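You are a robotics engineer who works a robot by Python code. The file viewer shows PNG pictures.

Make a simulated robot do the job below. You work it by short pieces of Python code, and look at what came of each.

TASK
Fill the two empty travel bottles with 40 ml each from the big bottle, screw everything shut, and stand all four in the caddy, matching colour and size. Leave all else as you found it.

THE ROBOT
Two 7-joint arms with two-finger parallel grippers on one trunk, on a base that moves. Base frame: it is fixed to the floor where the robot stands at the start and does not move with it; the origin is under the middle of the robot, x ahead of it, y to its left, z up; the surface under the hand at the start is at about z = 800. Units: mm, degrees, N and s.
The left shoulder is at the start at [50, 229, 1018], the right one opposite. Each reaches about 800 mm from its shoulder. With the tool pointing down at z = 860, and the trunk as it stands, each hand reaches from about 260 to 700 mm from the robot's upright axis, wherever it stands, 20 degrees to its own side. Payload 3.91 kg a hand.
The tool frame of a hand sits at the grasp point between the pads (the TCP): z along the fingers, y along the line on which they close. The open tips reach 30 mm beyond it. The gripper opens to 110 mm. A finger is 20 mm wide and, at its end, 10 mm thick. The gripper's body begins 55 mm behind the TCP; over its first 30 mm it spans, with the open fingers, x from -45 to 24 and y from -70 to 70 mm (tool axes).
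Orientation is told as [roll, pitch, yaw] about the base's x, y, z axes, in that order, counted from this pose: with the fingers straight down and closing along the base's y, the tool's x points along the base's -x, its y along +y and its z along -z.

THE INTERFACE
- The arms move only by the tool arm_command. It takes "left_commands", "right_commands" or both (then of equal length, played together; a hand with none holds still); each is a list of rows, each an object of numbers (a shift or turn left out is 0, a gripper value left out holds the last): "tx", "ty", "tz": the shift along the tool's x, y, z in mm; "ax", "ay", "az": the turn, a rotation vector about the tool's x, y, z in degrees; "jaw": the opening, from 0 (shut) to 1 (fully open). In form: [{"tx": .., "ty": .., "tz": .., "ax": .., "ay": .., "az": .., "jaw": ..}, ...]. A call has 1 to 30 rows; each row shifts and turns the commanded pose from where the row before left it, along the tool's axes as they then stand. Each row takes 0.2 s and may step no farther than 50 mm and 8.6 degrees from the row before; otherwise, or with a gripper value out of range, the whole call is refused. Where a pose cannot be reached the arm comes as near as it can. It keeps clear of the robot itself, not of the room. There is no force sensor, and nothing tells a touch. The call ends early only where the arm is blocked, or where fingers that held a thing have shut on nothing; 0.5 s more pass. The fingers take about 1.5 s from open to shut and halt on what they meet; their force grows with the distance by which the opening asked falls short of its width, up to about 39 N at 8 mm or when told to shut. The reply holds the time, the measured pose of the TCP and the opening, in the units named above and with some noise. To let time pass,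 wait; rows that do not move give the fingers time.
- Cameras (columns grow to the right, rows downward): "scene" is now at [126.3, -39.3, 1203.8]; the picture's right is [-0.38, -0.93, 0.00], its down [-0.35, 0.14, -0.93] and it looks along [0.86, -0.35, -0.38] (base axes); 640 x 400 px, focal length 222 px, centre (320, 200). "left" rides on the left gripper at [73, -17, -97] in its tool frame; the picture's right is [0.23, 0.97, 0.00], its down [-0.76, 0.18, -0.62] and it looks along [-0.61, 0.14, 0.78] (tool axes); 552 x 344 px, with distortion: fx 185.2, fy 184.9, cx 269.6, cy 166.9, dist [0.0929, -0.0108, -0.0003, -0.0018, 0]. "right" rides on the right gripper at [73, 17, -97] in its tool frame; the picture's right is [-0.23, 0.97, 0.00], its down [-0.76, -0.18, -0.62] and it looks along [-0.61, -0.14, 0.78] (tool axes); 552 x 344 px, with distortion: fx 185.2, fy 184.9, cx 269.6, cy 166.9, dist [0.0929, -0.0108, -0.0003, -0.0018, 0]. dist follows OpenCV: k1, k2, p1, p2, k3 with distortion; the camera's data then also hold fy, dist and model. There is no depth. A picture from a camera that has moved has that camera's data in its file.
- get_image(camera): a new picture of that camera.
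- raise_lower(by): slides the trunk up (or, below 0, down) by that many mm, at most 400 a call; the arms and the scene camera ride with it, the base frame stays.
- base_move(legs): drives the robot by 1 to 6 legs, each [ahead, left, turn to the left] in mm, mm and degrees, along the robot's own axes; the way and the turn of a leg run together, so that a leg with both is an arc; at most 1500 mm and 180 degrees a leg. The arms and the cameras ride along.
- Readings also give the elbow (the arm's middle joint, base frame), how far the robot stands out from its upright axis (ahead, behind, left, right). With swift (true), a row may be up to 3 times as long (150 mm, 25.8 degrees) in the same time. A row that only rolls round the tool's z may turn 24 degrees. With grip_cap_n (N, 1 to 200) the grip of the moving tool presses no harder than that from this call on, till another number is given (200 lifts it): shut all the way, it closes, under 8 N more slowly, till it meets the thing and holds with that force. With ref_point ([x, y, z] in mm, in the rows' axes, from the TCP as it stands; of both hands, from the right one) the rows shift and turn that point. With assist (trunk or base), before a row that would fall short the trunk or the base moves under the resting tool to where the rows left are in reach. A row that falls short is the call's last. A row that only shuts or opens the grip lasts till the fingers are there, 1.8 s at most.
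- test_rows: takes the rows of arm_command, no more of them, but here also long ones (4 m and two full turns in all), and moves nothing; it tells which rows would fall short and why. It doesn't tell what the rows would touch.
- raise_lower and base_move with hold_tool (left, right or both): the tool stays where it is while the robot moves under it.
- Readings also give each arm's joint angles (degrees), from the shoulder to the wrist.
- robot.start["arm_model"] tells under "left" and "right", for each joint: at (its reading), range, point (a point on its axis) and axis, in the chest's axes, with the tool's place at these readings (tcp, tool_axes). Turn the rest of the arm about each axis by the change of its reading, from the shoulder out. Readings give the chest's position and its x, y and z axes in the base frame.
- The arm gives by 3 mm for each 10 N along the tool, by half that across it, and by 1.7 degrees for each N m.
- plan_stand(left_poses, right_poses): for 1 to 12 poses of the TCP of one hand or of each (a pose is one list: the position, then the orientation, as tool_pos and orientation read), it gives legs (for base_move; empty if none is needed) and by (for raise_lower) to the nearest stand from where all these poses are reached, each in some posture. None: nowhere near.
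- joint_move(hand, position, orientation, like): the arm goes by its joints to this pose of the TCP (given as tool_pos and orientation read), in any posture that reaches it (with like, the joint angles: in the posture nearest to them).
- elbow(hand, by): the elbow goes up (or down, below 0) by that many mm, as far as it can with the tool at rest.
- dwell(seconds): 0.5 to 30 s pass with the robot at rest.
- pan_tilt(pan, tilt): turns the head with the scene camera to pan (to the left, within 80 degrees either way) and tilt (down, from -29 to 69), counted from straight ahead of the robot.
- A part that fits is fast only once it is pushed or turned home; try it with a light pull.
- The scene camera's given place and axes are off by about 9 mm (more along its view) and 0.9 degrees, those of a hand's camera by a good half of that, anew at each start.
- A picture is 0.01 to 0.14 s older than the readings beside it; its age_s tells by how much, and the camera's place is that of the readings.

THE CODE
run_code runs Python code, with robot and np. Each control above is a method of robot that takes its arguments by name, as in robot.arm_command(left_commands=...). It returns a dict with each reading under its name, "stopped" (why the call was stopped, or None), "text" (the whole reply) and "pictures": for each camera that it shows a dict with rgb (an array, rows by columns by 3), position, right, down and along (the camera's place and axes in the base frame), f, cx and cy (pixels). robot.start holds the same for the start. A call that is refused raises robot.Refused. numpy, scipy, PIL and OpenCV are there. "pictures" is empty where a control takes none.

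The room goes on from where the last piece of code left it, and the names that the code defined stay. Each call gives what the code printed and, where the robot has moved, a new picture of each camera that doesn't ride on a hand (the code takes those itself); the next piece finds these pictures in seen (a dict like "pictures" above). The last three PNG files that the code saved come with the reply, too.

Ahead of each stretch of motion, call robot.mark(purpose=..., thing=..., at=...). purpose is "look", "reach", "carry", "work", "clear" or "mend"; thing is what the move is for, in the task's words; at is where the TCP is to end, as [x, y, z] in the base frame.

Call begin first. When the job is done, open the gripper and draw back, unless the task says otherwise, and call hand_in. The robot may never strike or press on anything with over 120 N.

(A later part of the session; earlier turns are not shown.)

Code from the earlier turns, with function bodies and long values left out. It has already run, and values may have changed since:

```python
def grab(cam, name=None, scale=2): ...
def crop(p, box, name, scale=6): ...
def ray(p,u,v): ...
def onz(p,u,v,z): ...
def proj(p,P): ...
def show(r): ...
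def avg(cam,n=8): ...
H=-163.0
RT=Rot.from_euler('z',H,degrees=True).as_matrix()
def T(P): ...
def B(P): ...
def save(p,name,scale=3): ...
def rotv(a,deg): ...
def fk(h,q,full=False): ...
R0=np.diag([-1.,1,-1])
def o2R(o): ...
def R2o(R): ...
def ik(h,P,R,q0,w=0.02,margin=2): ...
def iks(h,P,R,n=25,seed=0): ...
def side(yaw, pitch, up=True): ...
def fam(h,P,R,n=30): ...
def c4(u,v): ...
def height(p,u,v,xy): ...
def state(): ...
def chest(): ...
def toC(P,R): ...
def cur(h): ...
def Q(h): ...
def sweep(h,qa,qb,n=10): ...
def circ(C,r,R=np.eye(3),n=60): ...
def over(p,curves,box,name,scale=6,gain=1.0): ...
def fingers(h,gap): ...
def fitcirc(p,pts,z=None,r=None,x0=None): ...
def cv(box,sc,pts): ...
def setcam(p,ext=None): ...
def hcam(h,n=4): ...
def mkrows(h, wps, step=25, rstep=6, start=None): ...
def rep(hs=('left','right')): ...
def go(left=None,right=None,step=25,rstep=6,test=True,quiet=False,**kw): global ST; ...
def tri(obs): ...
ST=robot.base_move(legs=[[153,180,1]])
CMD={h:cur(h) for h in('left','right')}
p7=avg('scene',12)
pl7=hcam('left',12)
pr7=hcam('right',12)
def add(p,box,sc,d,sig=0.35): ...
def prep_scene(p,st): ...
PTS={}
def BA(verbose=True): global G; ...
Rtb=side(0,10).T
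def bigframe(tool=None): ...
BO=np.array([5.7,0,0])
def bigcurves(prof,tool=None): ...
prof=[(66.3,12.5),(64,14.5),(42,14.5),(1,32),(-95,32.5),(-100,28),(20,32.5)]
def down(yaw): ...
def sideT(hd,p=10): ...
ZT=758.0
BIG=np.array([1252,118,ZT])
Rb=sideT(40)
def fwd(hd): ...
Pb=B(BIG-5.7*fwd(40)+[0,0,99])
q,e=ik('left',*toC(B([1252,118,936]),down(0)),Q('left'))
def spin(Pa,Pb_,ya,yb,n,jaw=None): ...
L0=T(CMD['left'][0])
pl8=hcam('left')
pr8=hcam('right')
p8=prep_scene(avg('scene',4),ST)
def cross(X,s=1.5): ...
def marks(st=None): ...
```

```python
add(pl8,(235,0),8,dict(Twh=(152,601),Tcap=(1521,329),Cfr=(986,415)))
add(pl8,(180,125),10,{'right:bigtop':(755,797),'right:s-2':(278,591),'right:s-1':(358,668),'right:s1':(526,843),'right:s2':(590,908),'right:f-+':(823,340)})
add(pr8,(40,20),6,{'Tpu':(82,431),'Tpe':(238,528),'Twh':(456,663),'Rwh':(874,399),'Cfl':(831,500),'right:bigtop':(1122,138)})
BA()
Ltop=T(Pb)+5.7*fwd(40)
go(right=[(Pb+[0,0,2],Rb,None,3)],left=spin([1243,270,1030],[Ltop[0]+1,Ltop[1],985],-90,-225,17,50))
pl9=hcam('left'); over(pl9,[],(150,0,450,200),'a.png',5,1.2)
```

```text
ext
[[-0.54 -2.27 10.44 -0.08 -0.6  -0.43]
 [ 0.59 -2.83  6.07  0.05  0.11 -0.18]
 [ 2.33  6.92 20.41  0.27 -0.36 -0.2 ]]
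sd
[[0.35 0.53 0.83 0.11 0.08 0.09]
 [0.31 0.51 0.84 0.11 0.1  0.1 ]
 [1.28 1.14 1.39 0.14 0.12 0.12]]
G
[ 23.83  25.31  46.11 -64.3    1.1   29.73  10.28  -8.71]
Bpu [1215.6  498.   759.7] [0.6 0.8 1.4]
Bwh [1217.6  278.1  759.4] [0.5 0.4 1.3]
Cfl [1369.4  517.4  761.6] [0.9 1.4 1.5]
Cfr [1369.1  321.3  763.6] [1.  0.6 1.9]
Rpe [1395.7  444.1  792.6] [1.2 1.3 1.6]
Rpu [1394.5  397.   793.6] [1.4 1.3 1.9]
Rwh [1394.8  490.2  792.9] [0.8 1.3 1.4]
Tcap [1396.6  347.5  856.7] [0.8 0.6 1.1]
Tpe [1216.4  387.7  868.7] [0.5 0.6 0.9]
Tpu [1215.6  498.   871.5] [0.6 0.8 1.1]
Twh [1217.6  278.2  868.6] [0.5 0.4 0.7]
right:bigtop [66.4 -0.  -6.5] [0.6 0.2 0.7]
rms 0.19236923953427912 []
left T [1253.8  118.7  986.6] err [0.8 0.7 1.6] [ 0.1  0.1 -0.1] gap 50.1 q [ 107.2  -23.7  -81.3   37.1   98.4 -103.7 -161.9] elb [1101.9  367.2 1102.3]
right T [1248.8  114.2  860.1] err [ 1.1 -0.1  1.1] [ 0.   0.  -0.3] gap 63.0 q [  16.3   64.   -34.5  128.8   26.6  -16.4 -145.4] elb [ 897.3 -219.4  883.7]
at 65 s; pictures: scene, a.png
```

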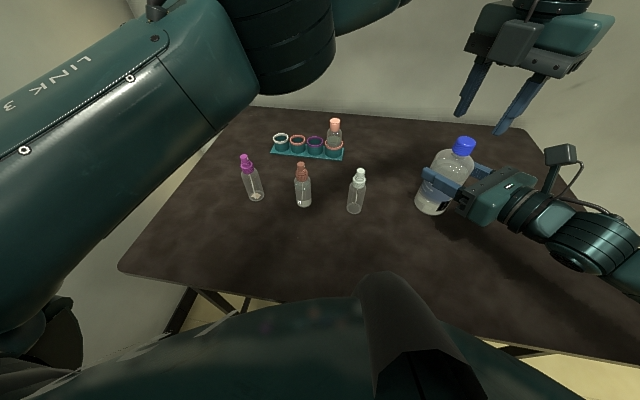

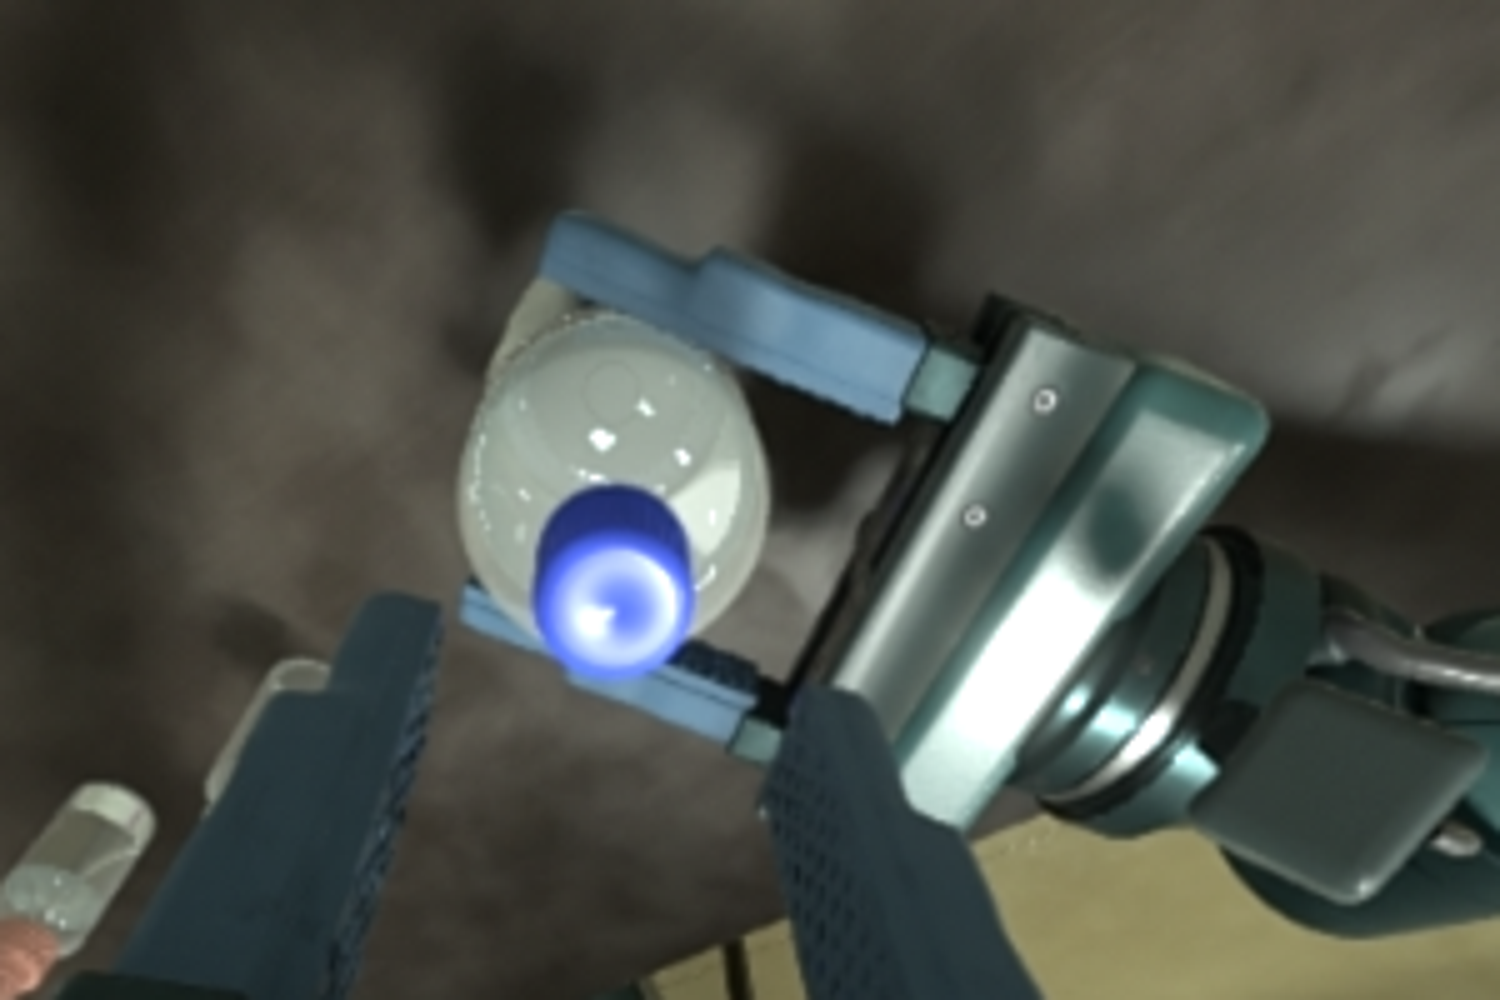

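```python
add(pl9,(150,0),5,{'right:bigtop':(615,609),'right:s2':(1044,400),'right:s1':(974,516)})
BA(False); print(PTS['right:bigtop'])
for dz in (-1,-3,-5):
    go(right=[(Pb+[0,0,dz],Rb,None,2)])
    if cur('right')[0][2]-CMD['right'][0][2]>2.0: break
```

```text
[65.6  0.  -5.7]
right T [1249.1  114.2  857. ] err [ 1.4 -0.1  1. ] [-0.   0.1 -0.1] gap 63.0 q [  15.6   63.9  -34.3  128.7   26.1  -16.1 -145.4] elb [ 893.4 -217.8  880.3]
right T [1249.4  114.8  856. ] err [1.7 0.5 2. ] [ 0.1 -0.1 -0.2] gap 63.0 q [  15.6   63.7  -34.4  128.5   25.9  -15.9 -145.4] elb [ 893.4 -217.8  880.3]
right T [1249.3  115.   856. ] err [1.7 0.6 4. ] [-0.1  0.   0. ] gap 63.0 q [  15.6   63.7  -34.5  128.5   25.9  -15.9 -145.5] elb [ 893.4 -217.8  880.3]
at 67 s; pictures: scene
```

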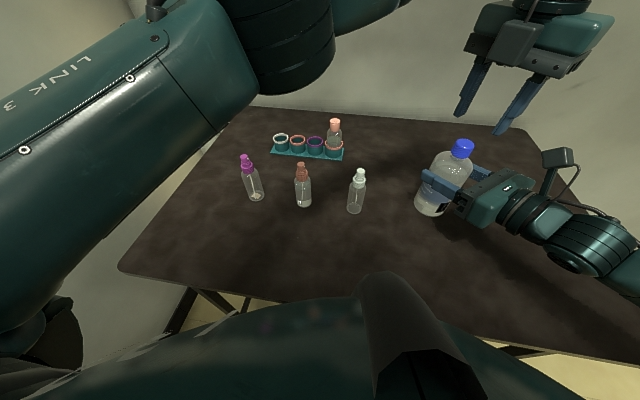

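```python
ZT=757.0
P,R=cur('right'); CT=T(P+R@PTS['right:bigtop']); print(CT)
BO=np.array([5.8,0,0])
CG=np.array([CT[0]-0.8,CT[1]-0.6,933.0])
robot.mark(purpose='reach',thing='cap of the big bottle',at=B(CG).tolist())
go(left=[(B(CG+[0,0,12]),None,None,3),(B(CG),None,None,2)],right=[(Pb+[0,0,-3.3],Rb,None,1)])
pr=hcam('right'); pl=hcam('left')
over(pr,fingers('left',50),(120,0,380,180),'a.png',5,1.2); over(pl,[circ(B(CT),14)],(150,50,400,230),'b.png',4,1.2)
```

```text
[1253.8  118.7  921.6]
left T [1253.7  117.3  934.1] err [ 0.7 -0.9  1.1] [0.3 0.  0.1] gap 50.1 q [ 100.9  -21.   -83.3   44.7   95.2  -99.3 -158. ] elb [1117.7  379.4 1075. ]
right T [1249.3  115.   855.9] err [1.7 0.6 2.2] [-0.1  0.   0. ] gap 63.0 q [  15.7   63.8  -34.6  128.5   25.9  -15.9 -145.4] elb [ 893.4 -217.8  880.3]
at 69 s; pictures: scene, a.png, b.png
```

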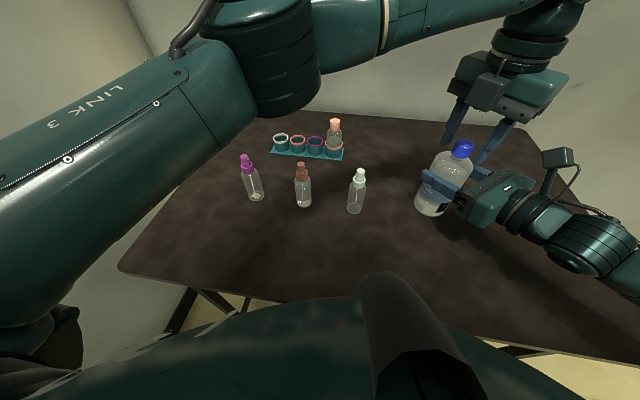

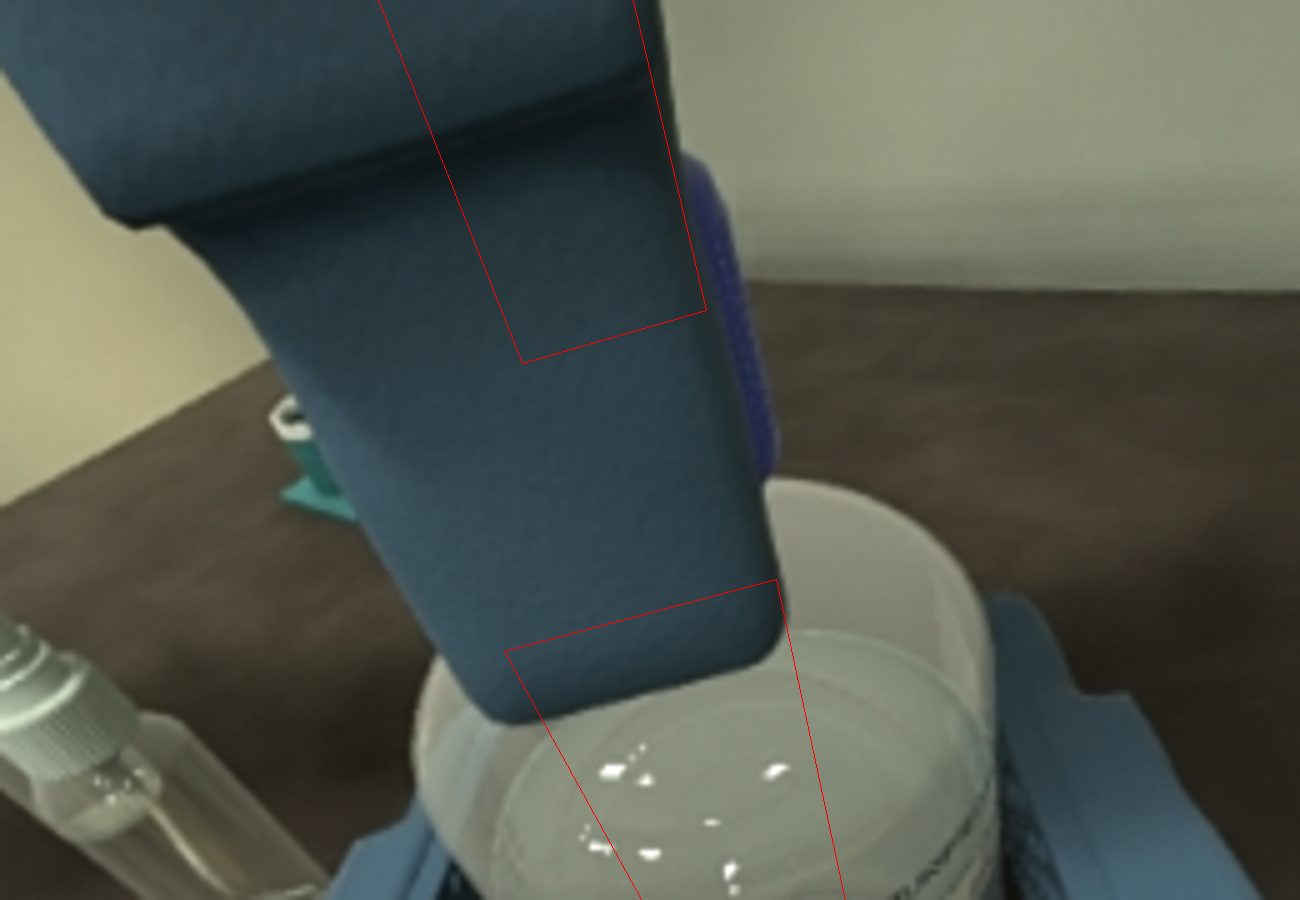

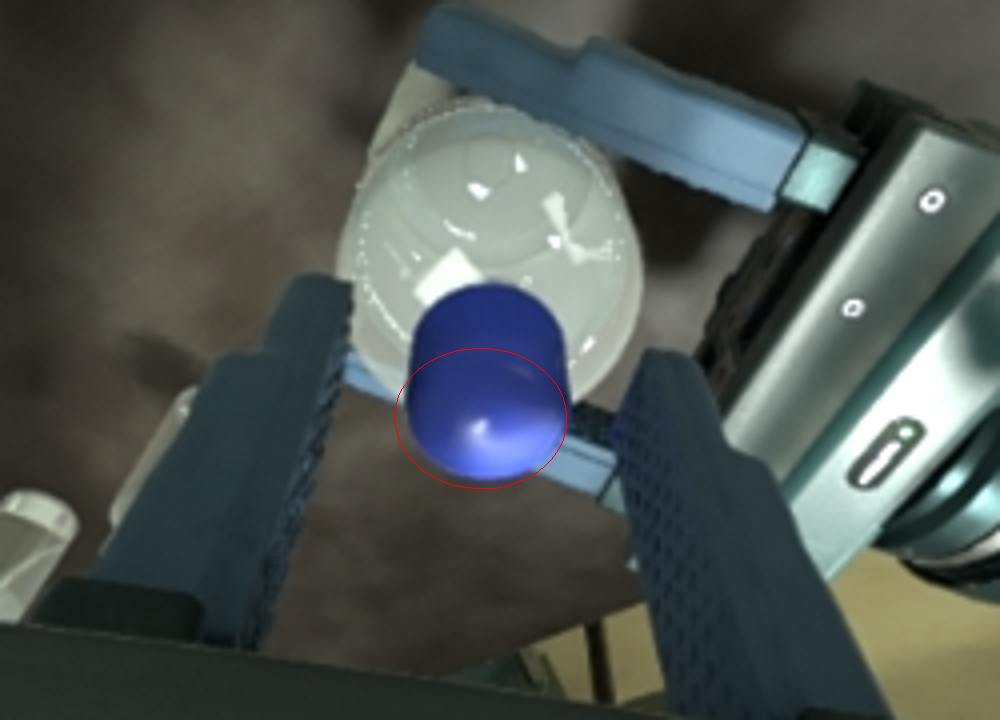

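```python
robot.mark(purpose='work',thing='cap of the big bottle',at=B(CG).tolist())
CG=CG+[-0.5,0.3,0]
go(left=[(B(CG),None,0,1),(B(CG),None,0,1)]); rep(['right'])
go(left=spin(CG,CG+[0,0,0.2],-225,-195,4)+spin(CG+[0,0,0.2],CG+[0,0,0.7],-195,-135,4)); rep(['right'])
prA=hcam('right'); 
over(prA,bigcurves([(45,14.2),(65.6,12.5)]),(150,0,350,230),'a.png',5,1.2); over(pr8,bigcurves([(45,14.2),(65.6,12.5)],pr8['tool']),(150,0,350,230),'b.png',5,1.2)
```

```text
left T [1253.7  117.6  934. ] err [ 1.2 -0.8  1. ] [ 0.3 -0.1  0.1] gap 27.1 q [ 100.9  -20.9  -83.4   44.9   95.2  -99.3 -157.9] elb [1117.7  379.4 1075. ]
right T [1249.3  115.   856. ] err [1.7 0.6 2.3] [-0.1 -0.1  0. ] gap 63.0 q [  15.6   63.7  -34.5  128.5   25.8  -15.9 -145.4] elb [ 893.4 -217.8  880.3]
left T [1253.3  116.8  935.4] err [ 0.8 -1.7  1.7] [0.1 0.1 0.1] gap 27.1 q [102.7 -20.5 -86.6  45.1  99.3 -97.7 -68.1] elb [1119.5  383.8 1083.1]
right T [1248.9  115.1  856. ] err [1.3 0.7 2.3] [-0.1 -0.1 -0.2] gap 63.0 q [  15.8   63.9  -34.6  128.6   26.   -16.  -145.4] elb [ 893.4 -217.8  880.3]
at 72 s; pictures: scene, a.png, b.png
```

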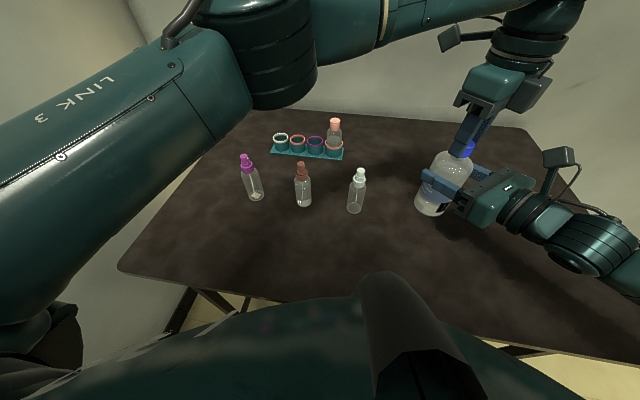

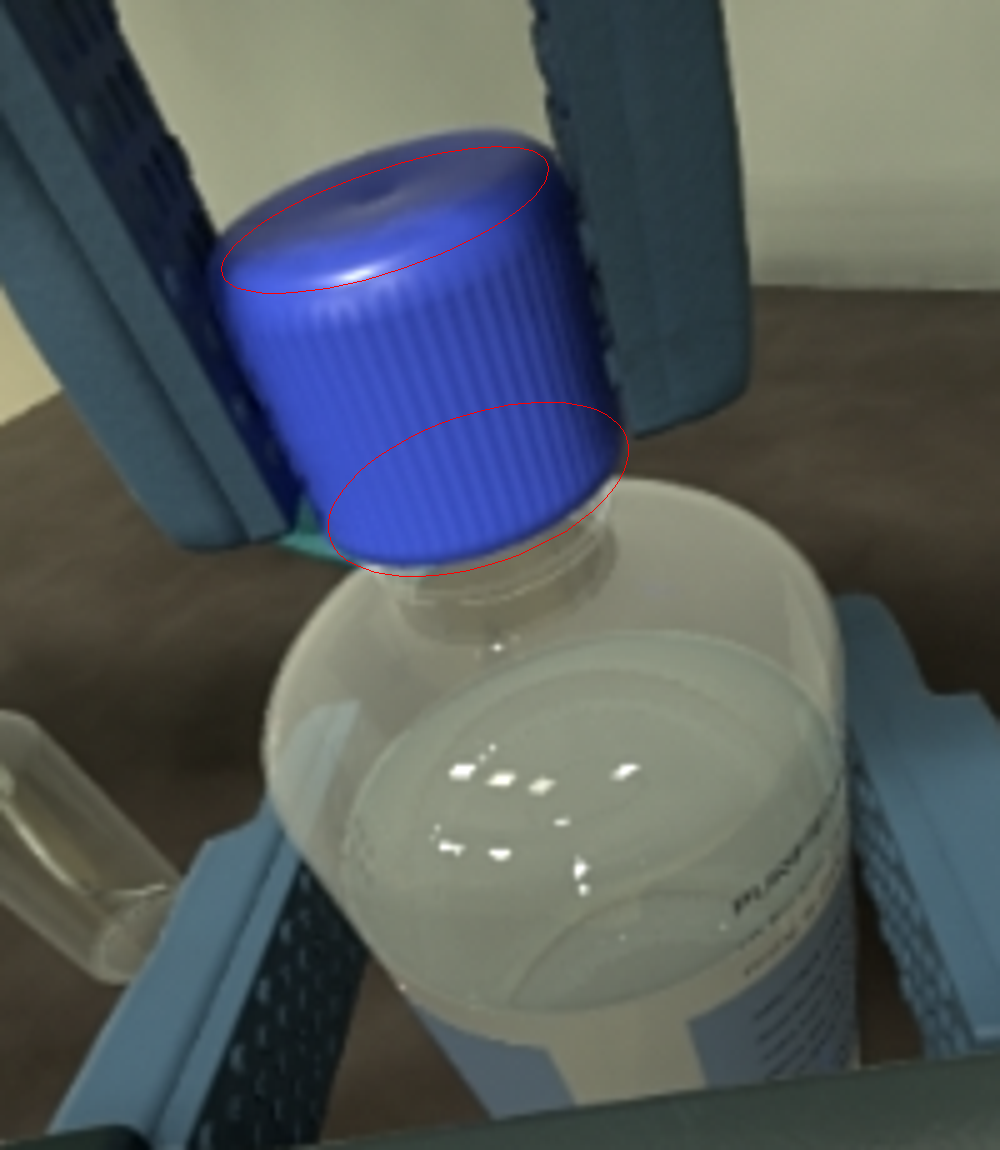

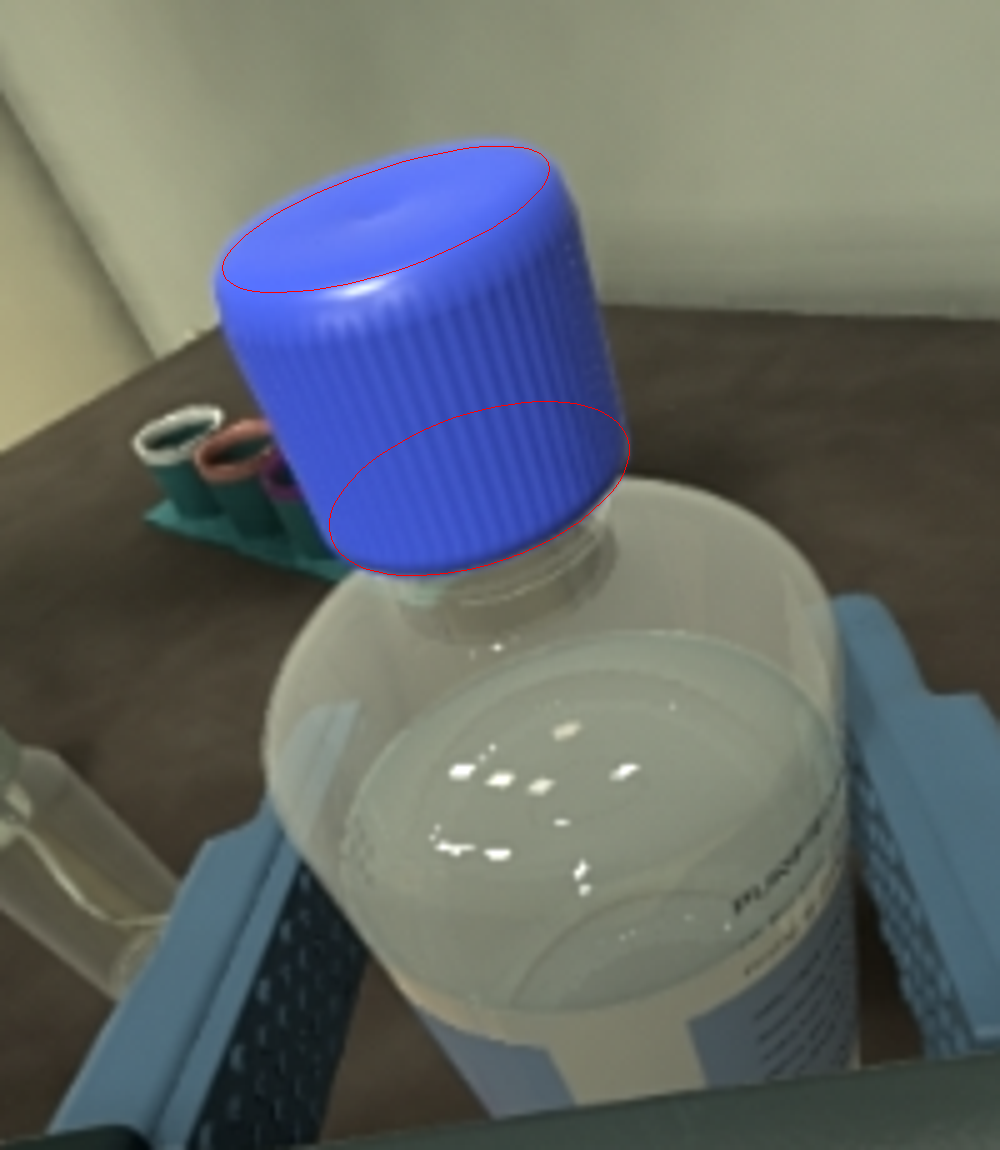

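```python
go(left=spin(CG+[0,0,0.7],CG+[0,0,4.7],-135,95,12)); rep(['right'])
prA=hcam('right'); 
over(prA,bigcurves([(45,14.2),(48,14.2),(68.6,12.5)]),(150,0,350,230),'a.png',5,1.2)
```

```text
left T [1253.5  118.4  936.8] err [ 1.  -0.  -0.9] [0.1 0.1 0.2] gap 27.1 q [108.1 -20.8 -96.7  44.8 111.2 -93.  160.5] elb [1107.6  380.2 1107.4]
right T [1249.2  115.1  856. ] err [1.6 0.8 2.3] [ 0.1  0.  -0. ] gap 63.0 q [  16.    63.9  -34.7  128.6   26.2  -16.1 -145.4] elb [ 893.5 -218.7  883.8]
at 74 s; pictures: scene, a.png
```

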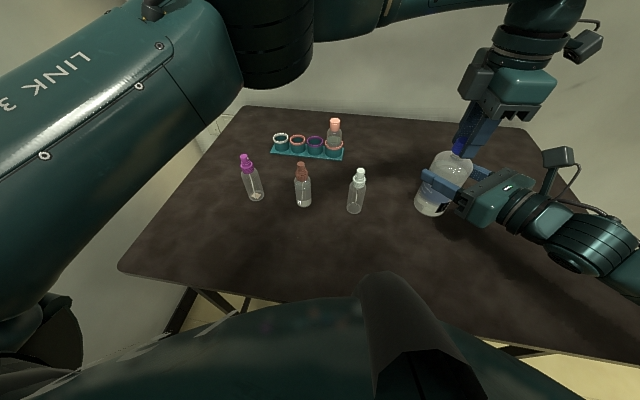

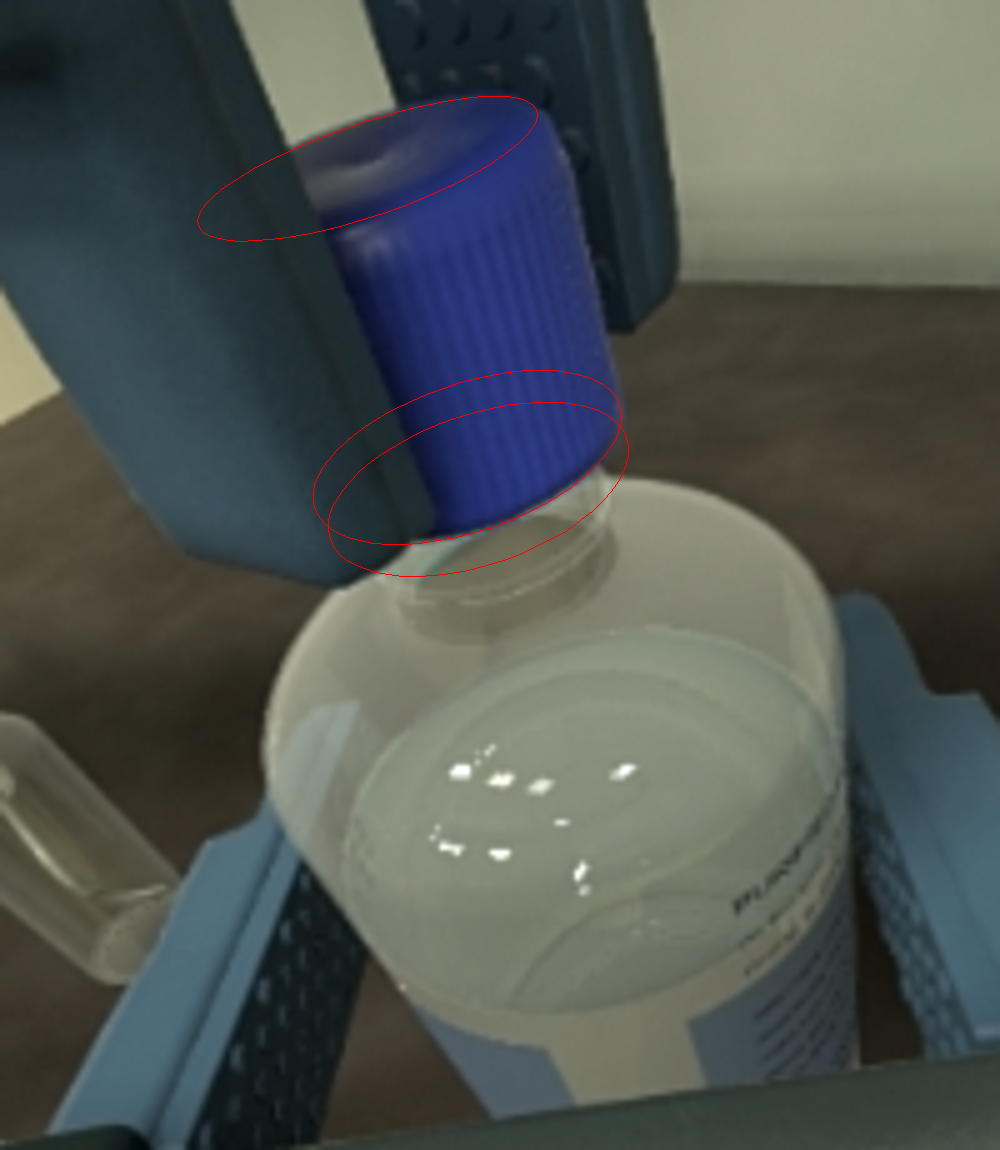

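```python
def regrip(P0,P1,y0,y1,gap,**kw):
    n=int(np.ceil(abs(y1-y0)/23))
    return go(left=[(B(P0),None,gap,1)]+spin(P0,P1,y0,y1,n)+[(B(P1),None,None,1),(B(P1),None,0,1)],**kw)
C1=CG+[0,0,2.8]
regrip(CG+[0,0,4.7],C1,95,-225,37)
z0=cur('left')[0][2]; y=-225; Pp=C1
for dy in (110,105,105):
    Pn=C1+[0,0,2.5+3.175*(y+dy+225)/360]
    go(left=spin(Pp,Pn,y,y+dy,5),quiet=True); y+=dy; Pp=Pn
    ex=cur('left')[0][2]-z0-3.175*(y+225)/360; print(y,'extra rise',round(ex,2))
    if ex>1.3: break
rep()
prA=hcam('right'); 
over(prA,bigcurves([(45,14.2),(48,14.2),(51,14.2)]),(150,0,350,230),'a.png',5,1.2)
```

```text
left T [1253.2  119.1  936.4] err [0.7 0.7 0.6] [ 0.1 -0.  -0.2] gap 27.1 q [ 101.5  -20.7  -83.9   44.9   96.3  -99.1 -158.3] elb [1118.4  383.6 1078.4]
-115 extra rise -0.27
-10 extra rise 2.5
left T [1252.4  117.5  940.8] err [-0.1 -1.   0.6] [ 0.2 -0.  -0.2] gap 27.1 q [105.  -20.7 -90.1  44.8 103.6 -96.1  56.3] elb [1114.6  383.  1092.8]
right T [1249.2  114.9  856.5] err [1.5 0.6 2.8] [ 0.3 -0.2 -0.1] gap 63.0 q [  15.3   63.7  -34.3  128.4   25.7  -15.6 -145.3] elb [ 892.3 -218.8  880.9]
at 82 s; pictures: scene, a.png
```

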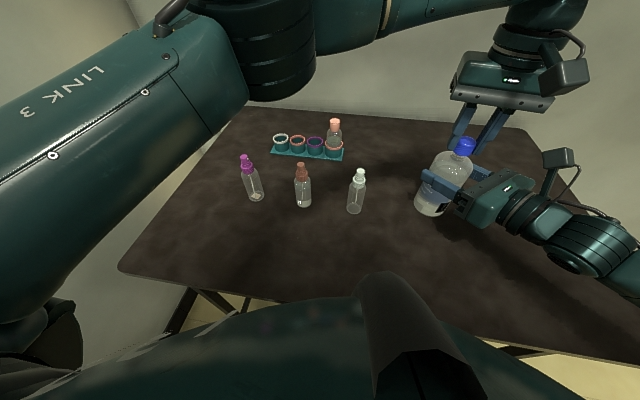

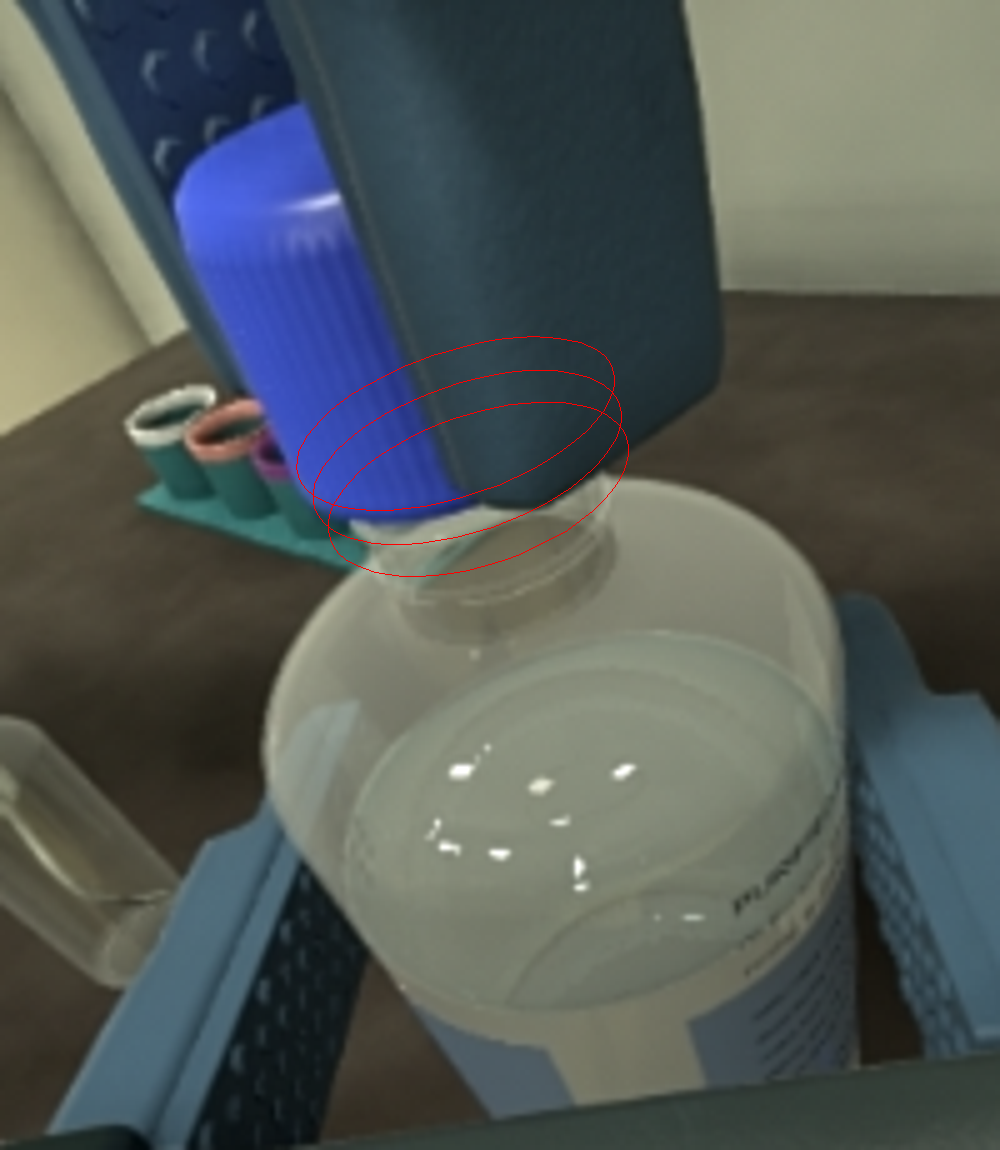

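```python
plA=hcam('left'); P,R=cur('left')
over(plA,[circ(P+R[:,2]*12.0,12.5),circ(P+R[:,2]*32.6,14.2)]+cross(P+R[:,2]*12),(220,100,330,190),'b.png',9,1.2)
over(prA,[circ(P+R[:,2]*12.0,12.5),circ(P+R[:,2]*32.6,14.2)]+fingers('left',29),(160,0,310,130),'a.png',8,1.2)
print(ST['text'])
```

```text
t: 81.5
left_tool_pos: [-1163.3, -478.5, 940.8]
left_orientation: [0.2, 0.0, -173.2]
left_finger_gap: 27.1
left_joint angles: [105.0, -20.7, -90.1, 44.8, 103.6, -96.1, 56.3]
left_elbow: [-953.9, -692.1, 1092.8]
right_tool_pos: [-1161.0, -475.1, 856.5]
right_orientation: [-0.7, 80.3, 56.2]
right_finger_gap: 63.0
right_joint angles: [15.3, 63.7, -34.3, 128.4, 25.7, -15.6, -145.3]
right_elbow: [-917.3, -51.6, 880.9]
left joints allow a turn about the tool's z of: [220.0, -120.0]
trunk travel left (down, up): [-239.0, 264.0]
robot x, y, heading: [-673.5, -503.8, -163.3]
stands out: [509.0, 295.0, 295.0, 575.0]
chest position: [-674.7, -502.8, 1019.6]
chest axes: [[-0.9574, -0.2886, -0.0003], [0.2886, -0.9574, 0.0001], [-0.0003, 0.0, 1.0]]
head pan, tilt: [9.9, 50.0]
at 82 s; pictures: b.png, a.png
```

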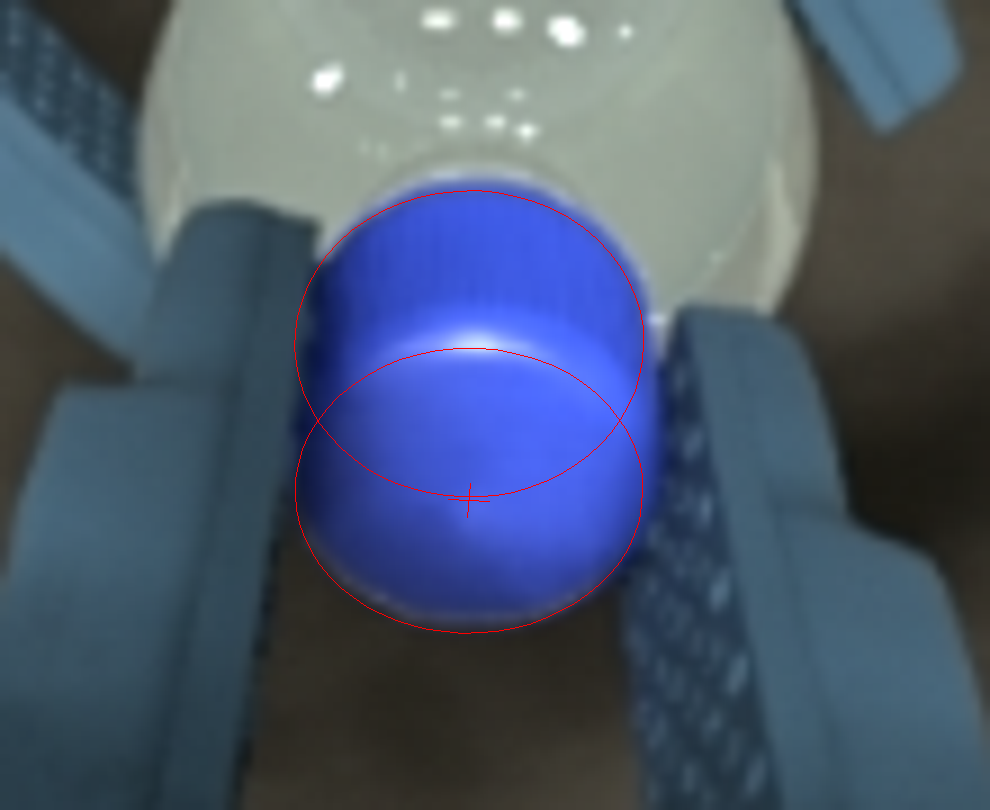

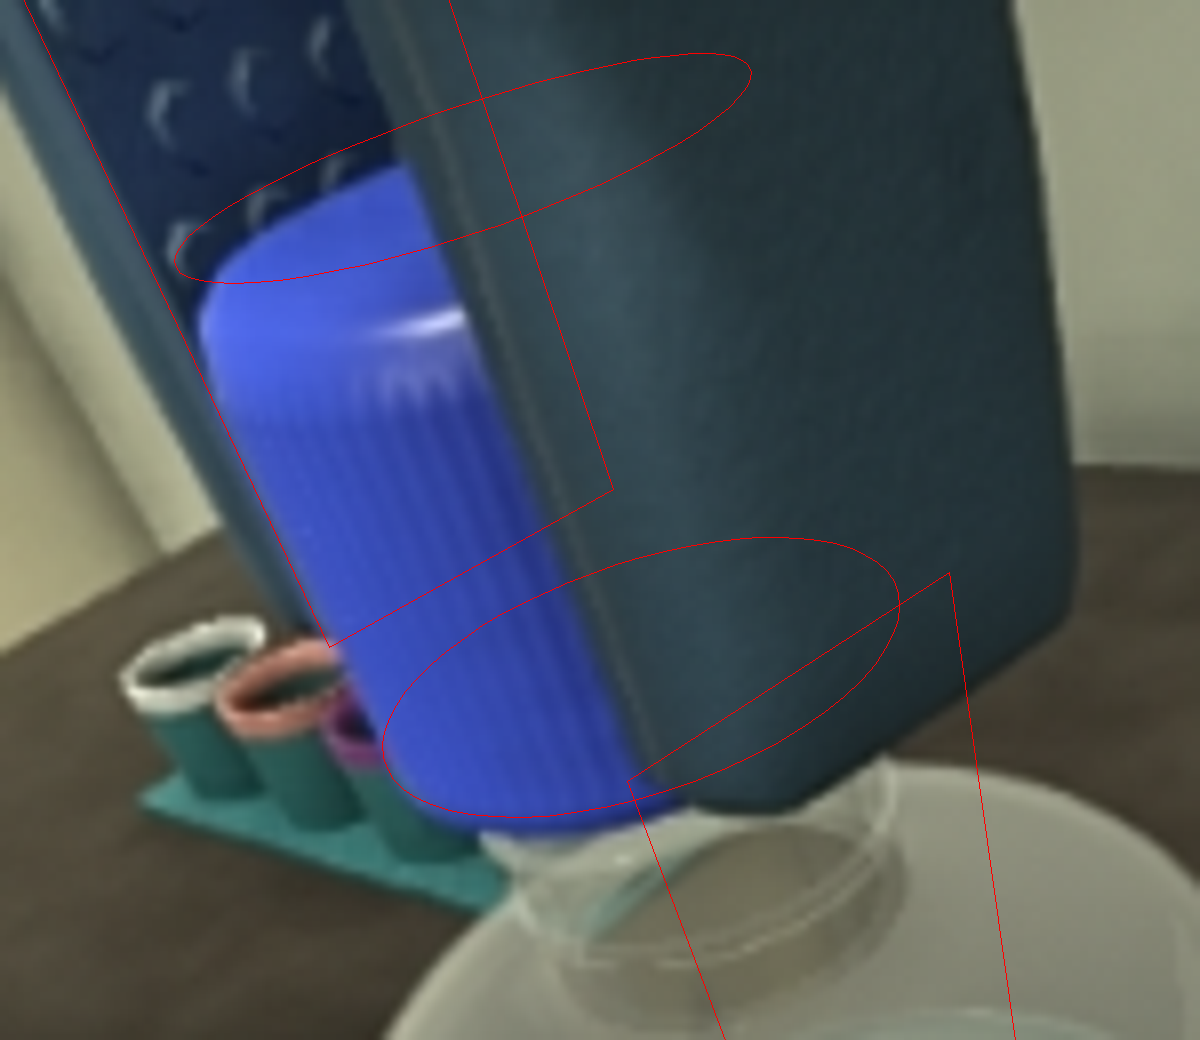

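```python
Pn=Pp+[0,0,2.5]
go(left=spin(Pp,Pn,y,95,5)); y=95; Pp=Pn; rep(['right'])
prA=hcam('right'); 
over(prA,bigcurves([(45,14.2),(48,14.2),(51,14.2),(54,14.2)]),(160,0,310,130),'a.png',7,1.2)
```

```text
left T [1252.1  119.7  944.8] err [-0.4  1.2  2.1] [-0.1 -0.   0. ] gap 27.1 q [108.2 -20.6 -95.2  44.8 110.2 -94.  160.6] elb [1115.   383.  1106.8]
right T [1249.2  115.4  855.9] err [1.6 1.1 2.2] [-0.1 -0.  -0.1] gap 63.0 q [  15.7   63.7  -34.6  128.5   25.9  -16.1 -145.4] elb [ 894.3 -217.2  881.3]
at 83 s; pictures: scene, a.png
```

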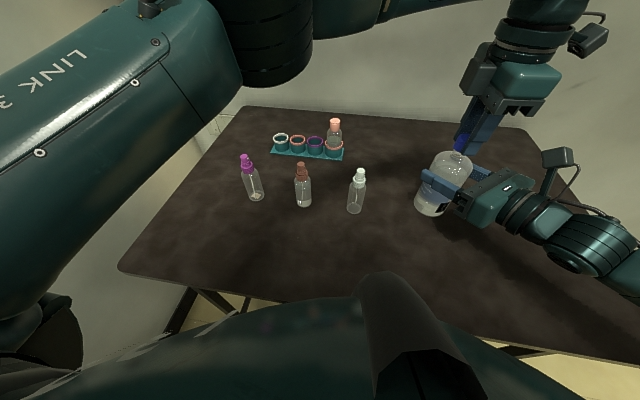

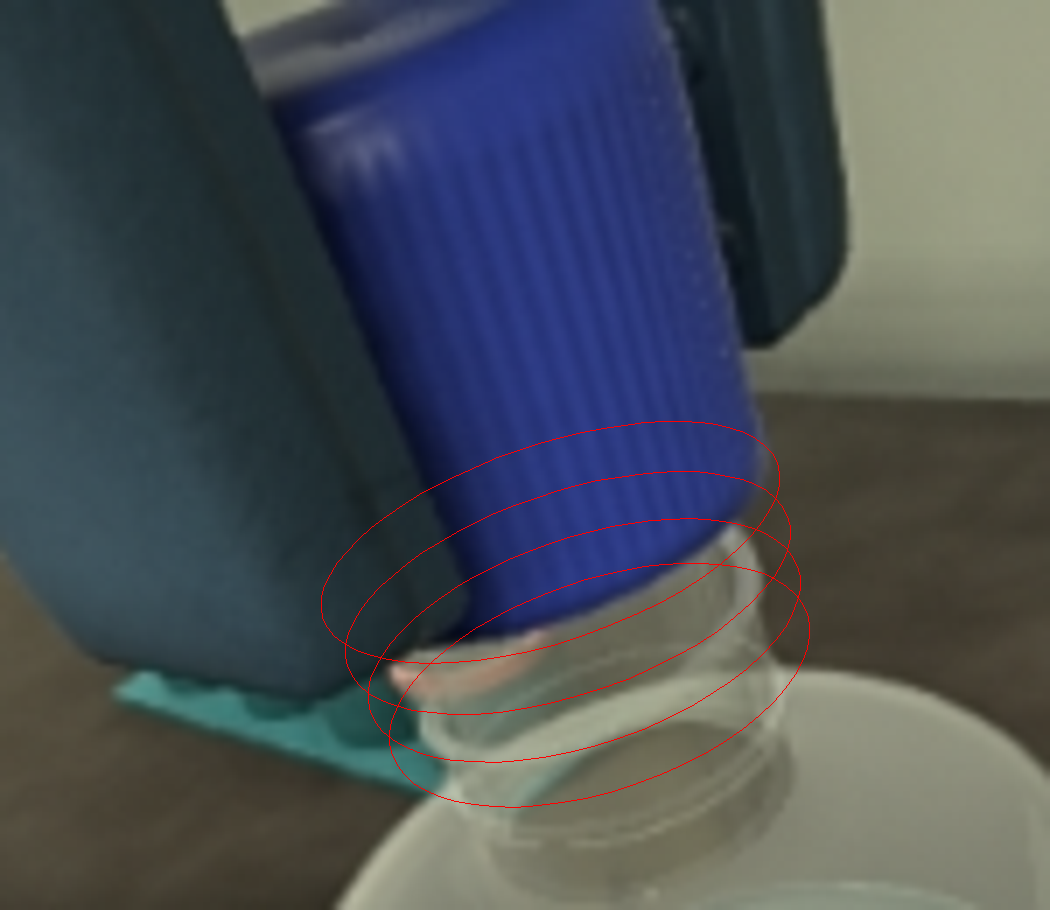

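```python
CAP=np.array([1335,240,ZT])
def poly(pts,ya,yb,n,jaw=None,ease=True):
    # smooth path through corner points (table frame), yaw turning evenly
    pts=np.array(pts,float)
    for it in range(3):
        new=[pts[0]]
        for a,b in zip(pts[:-1],pts[1:]): new+=[.75*a+.25*b,.25*a+.75*b]
        pts=np.array(new+[pts[-1]])
    s=np.r_[0,np.cumsum(np.linalg.norm(np.diff(pts,axis=0),axis=1))]
    t=np.arange(1,n+1)/n; te=0.5*t+0.5*(1-np.cos(np.pi*t))/2 if ease else t
    X=np.c_[[np.interp(te*s[-1],s,pts[:,k]) for k in range(3)]].T
    return X,ya+(yb-ya)*t
def lpath(pts,ya,yb,n,jaw=None): 
    X,Y=poly(pts,ya,yb,n); return [(B(x),down(y_),jaw,1) for x,y_ in zip(X,Y)]
def rpath(pts,ya,yb,n,jaw=None,p=10): 
    X,Y=poly(pts,ya,yb,n); return [(B(x),sideT(y_,p),jaw,1) for x,y_ in zip(X,Y)]
robot.mark(purpose='carry',thing='cap of the big bottle',at=B(CAP+[0,0,33]).tolist())
Pup=Pp+[0,0,24]
try:
    go(left=[(B(Pup),None,None,3)]+lpath([Pup,[1300,190,975],[1335,240,930],CAP+[0,0,42]],95,-180,14))
except robot.Refused as e: print('refused',e)
prB=hcam('right',8); pB=setcam(prep_scene(avg('scene',8),ST)); plB=hcam('left')
over(prB,bigcurves([(62,11)]),(170,0,330,150),'a.png',8,1.2); save(plB,'l.png',2)
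```

```text
refused row 4 steps farther than a row can; nothing moved
at 83 s; pictures: scene, a.png, l.png
```

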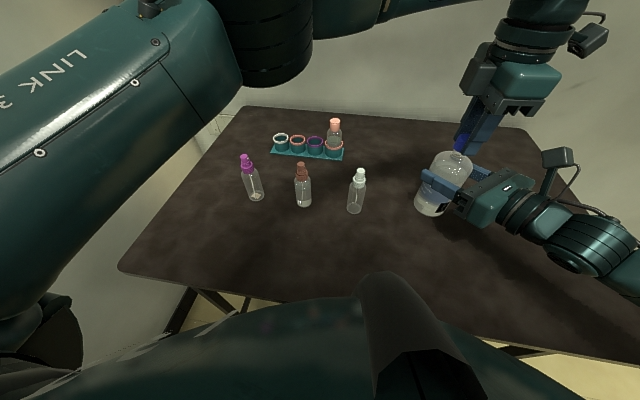

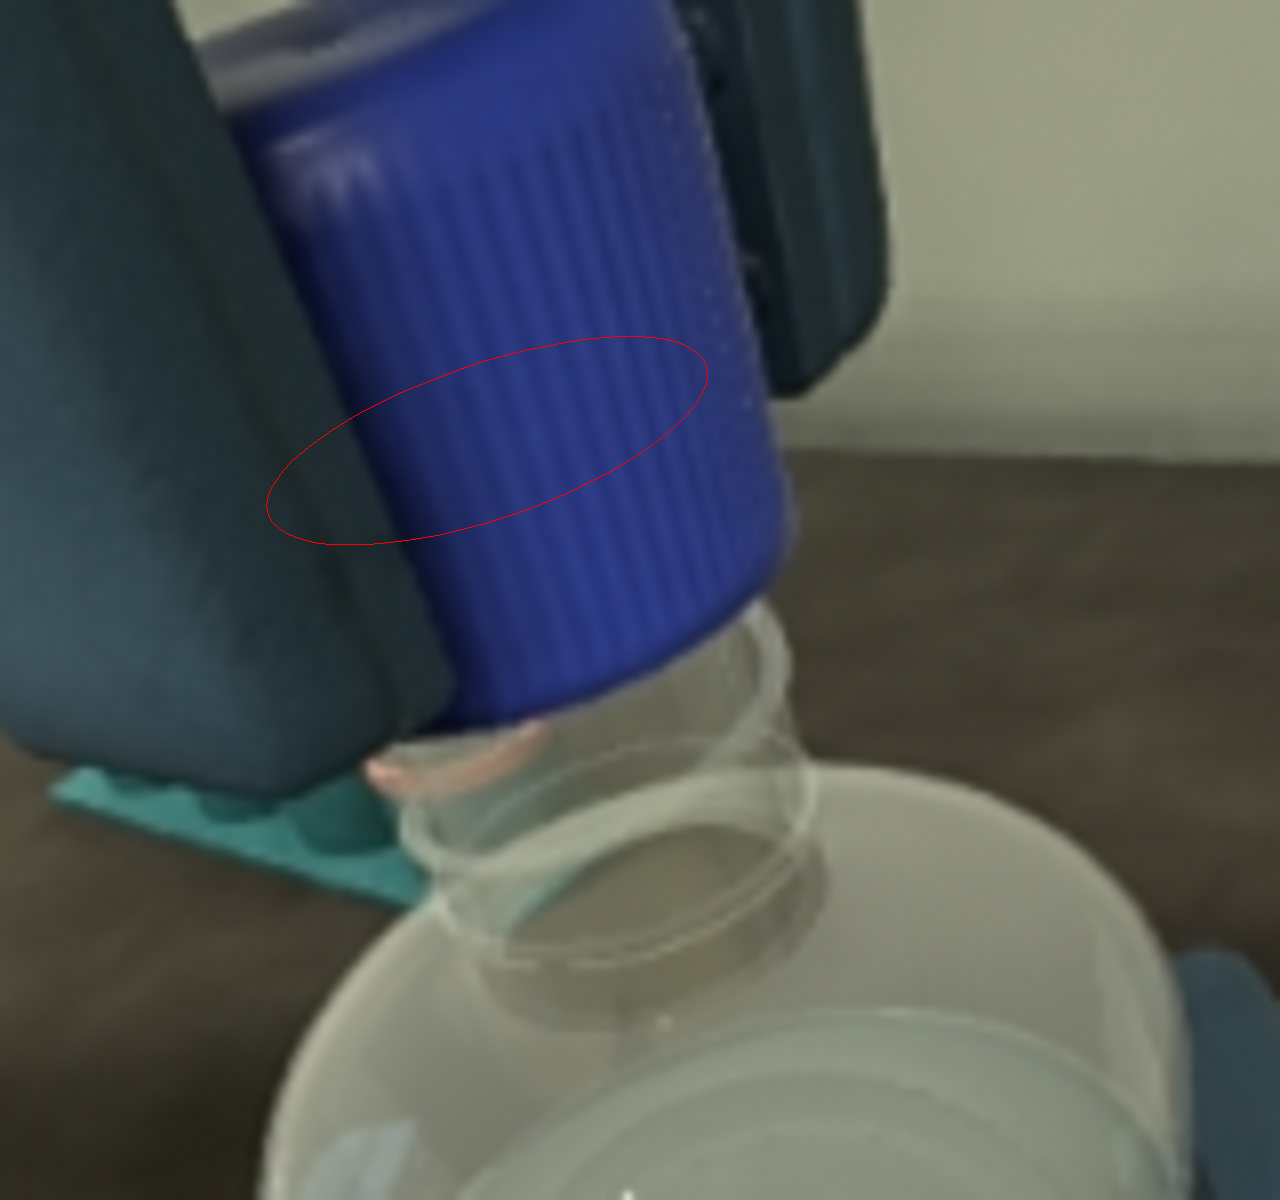

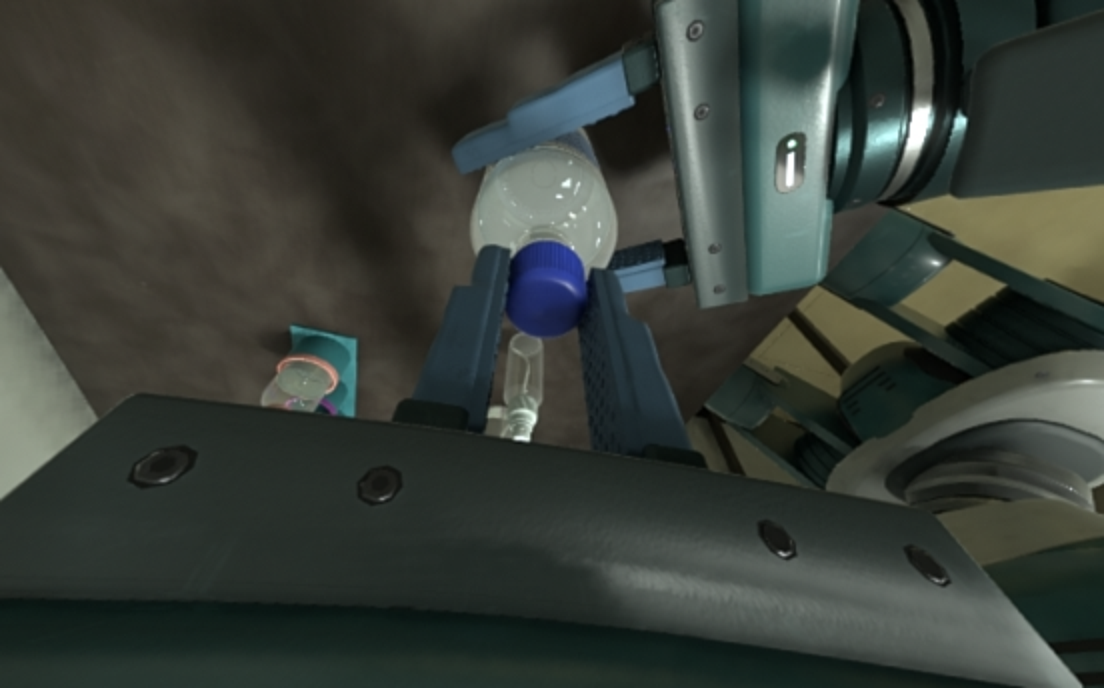

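```python
go(left=spin(Pp,Pup,95,10,4)+lpath([Pup,[1300,190,975],[1335,240,930],CAP+[0,0,42]],10,-180,23))
prB=hcam('right',8); pB=setcam(prep_scene(avg('scene',8),ST)); plB=hcam('left')
over(prB,bigcurves([(48,11)]),(170,0,330,150),'a.png',8,1.2); save(plB,'l.png',2)
```

```text
Traceback (most recent call last):
  File "code39", line 2, in <module>
    go(left=spin(Pp,Pup,95,10,4)+lpath([Pup,[1300,190,975],[1335,240,930],CAP+[0,0,42]],10,-180,23))
    ~~^^^^^^^^^^^^^^^^^^^^^^^^^^^^^^^^^^^^^^^^^^^^^^^^^^^^^^^^^^^^^^^^^^^^^^^^^^^^^^^^^^^^^^^^^^^^^^
  File "code19", line 44, in go
    ST=robot.arm_command(**a,**kw)
Refused: row 1 steps farther than a row can; nothing moved
at 83 s; pictures: scene
```

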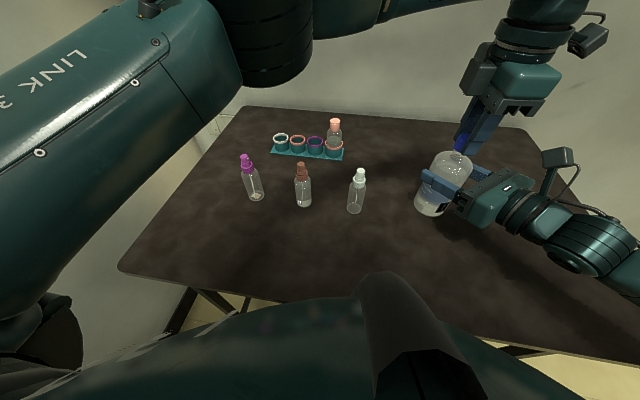

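```python
go(left=spin(Pp,Pup,95,70,3)+lpath([Pup,[1300,190,975],[1335,240,930],CAP+[0,0,42]],70,-158,27))
prB=hcam('right',8); pB=setcam(prep_scene(avg('scene',8),ST)); plB=hcam('left')
over(prB,bigcurves([(48,11)]),(170,0,330,150),'a.png',8,1.2); save(plB,'l.png',2)
```

```text
left T [1334.   238.6  800.2] err [-1.  -1.4  1.2] [0.2 0.2 0.3] gap 27.1 q [  89.3   -2.7  -95.1   53.    92.6  -85.8 -101.8] elb [1150.7  476.5 1013.7]
at 89 s; pictures: scene, a.png, l.png
```

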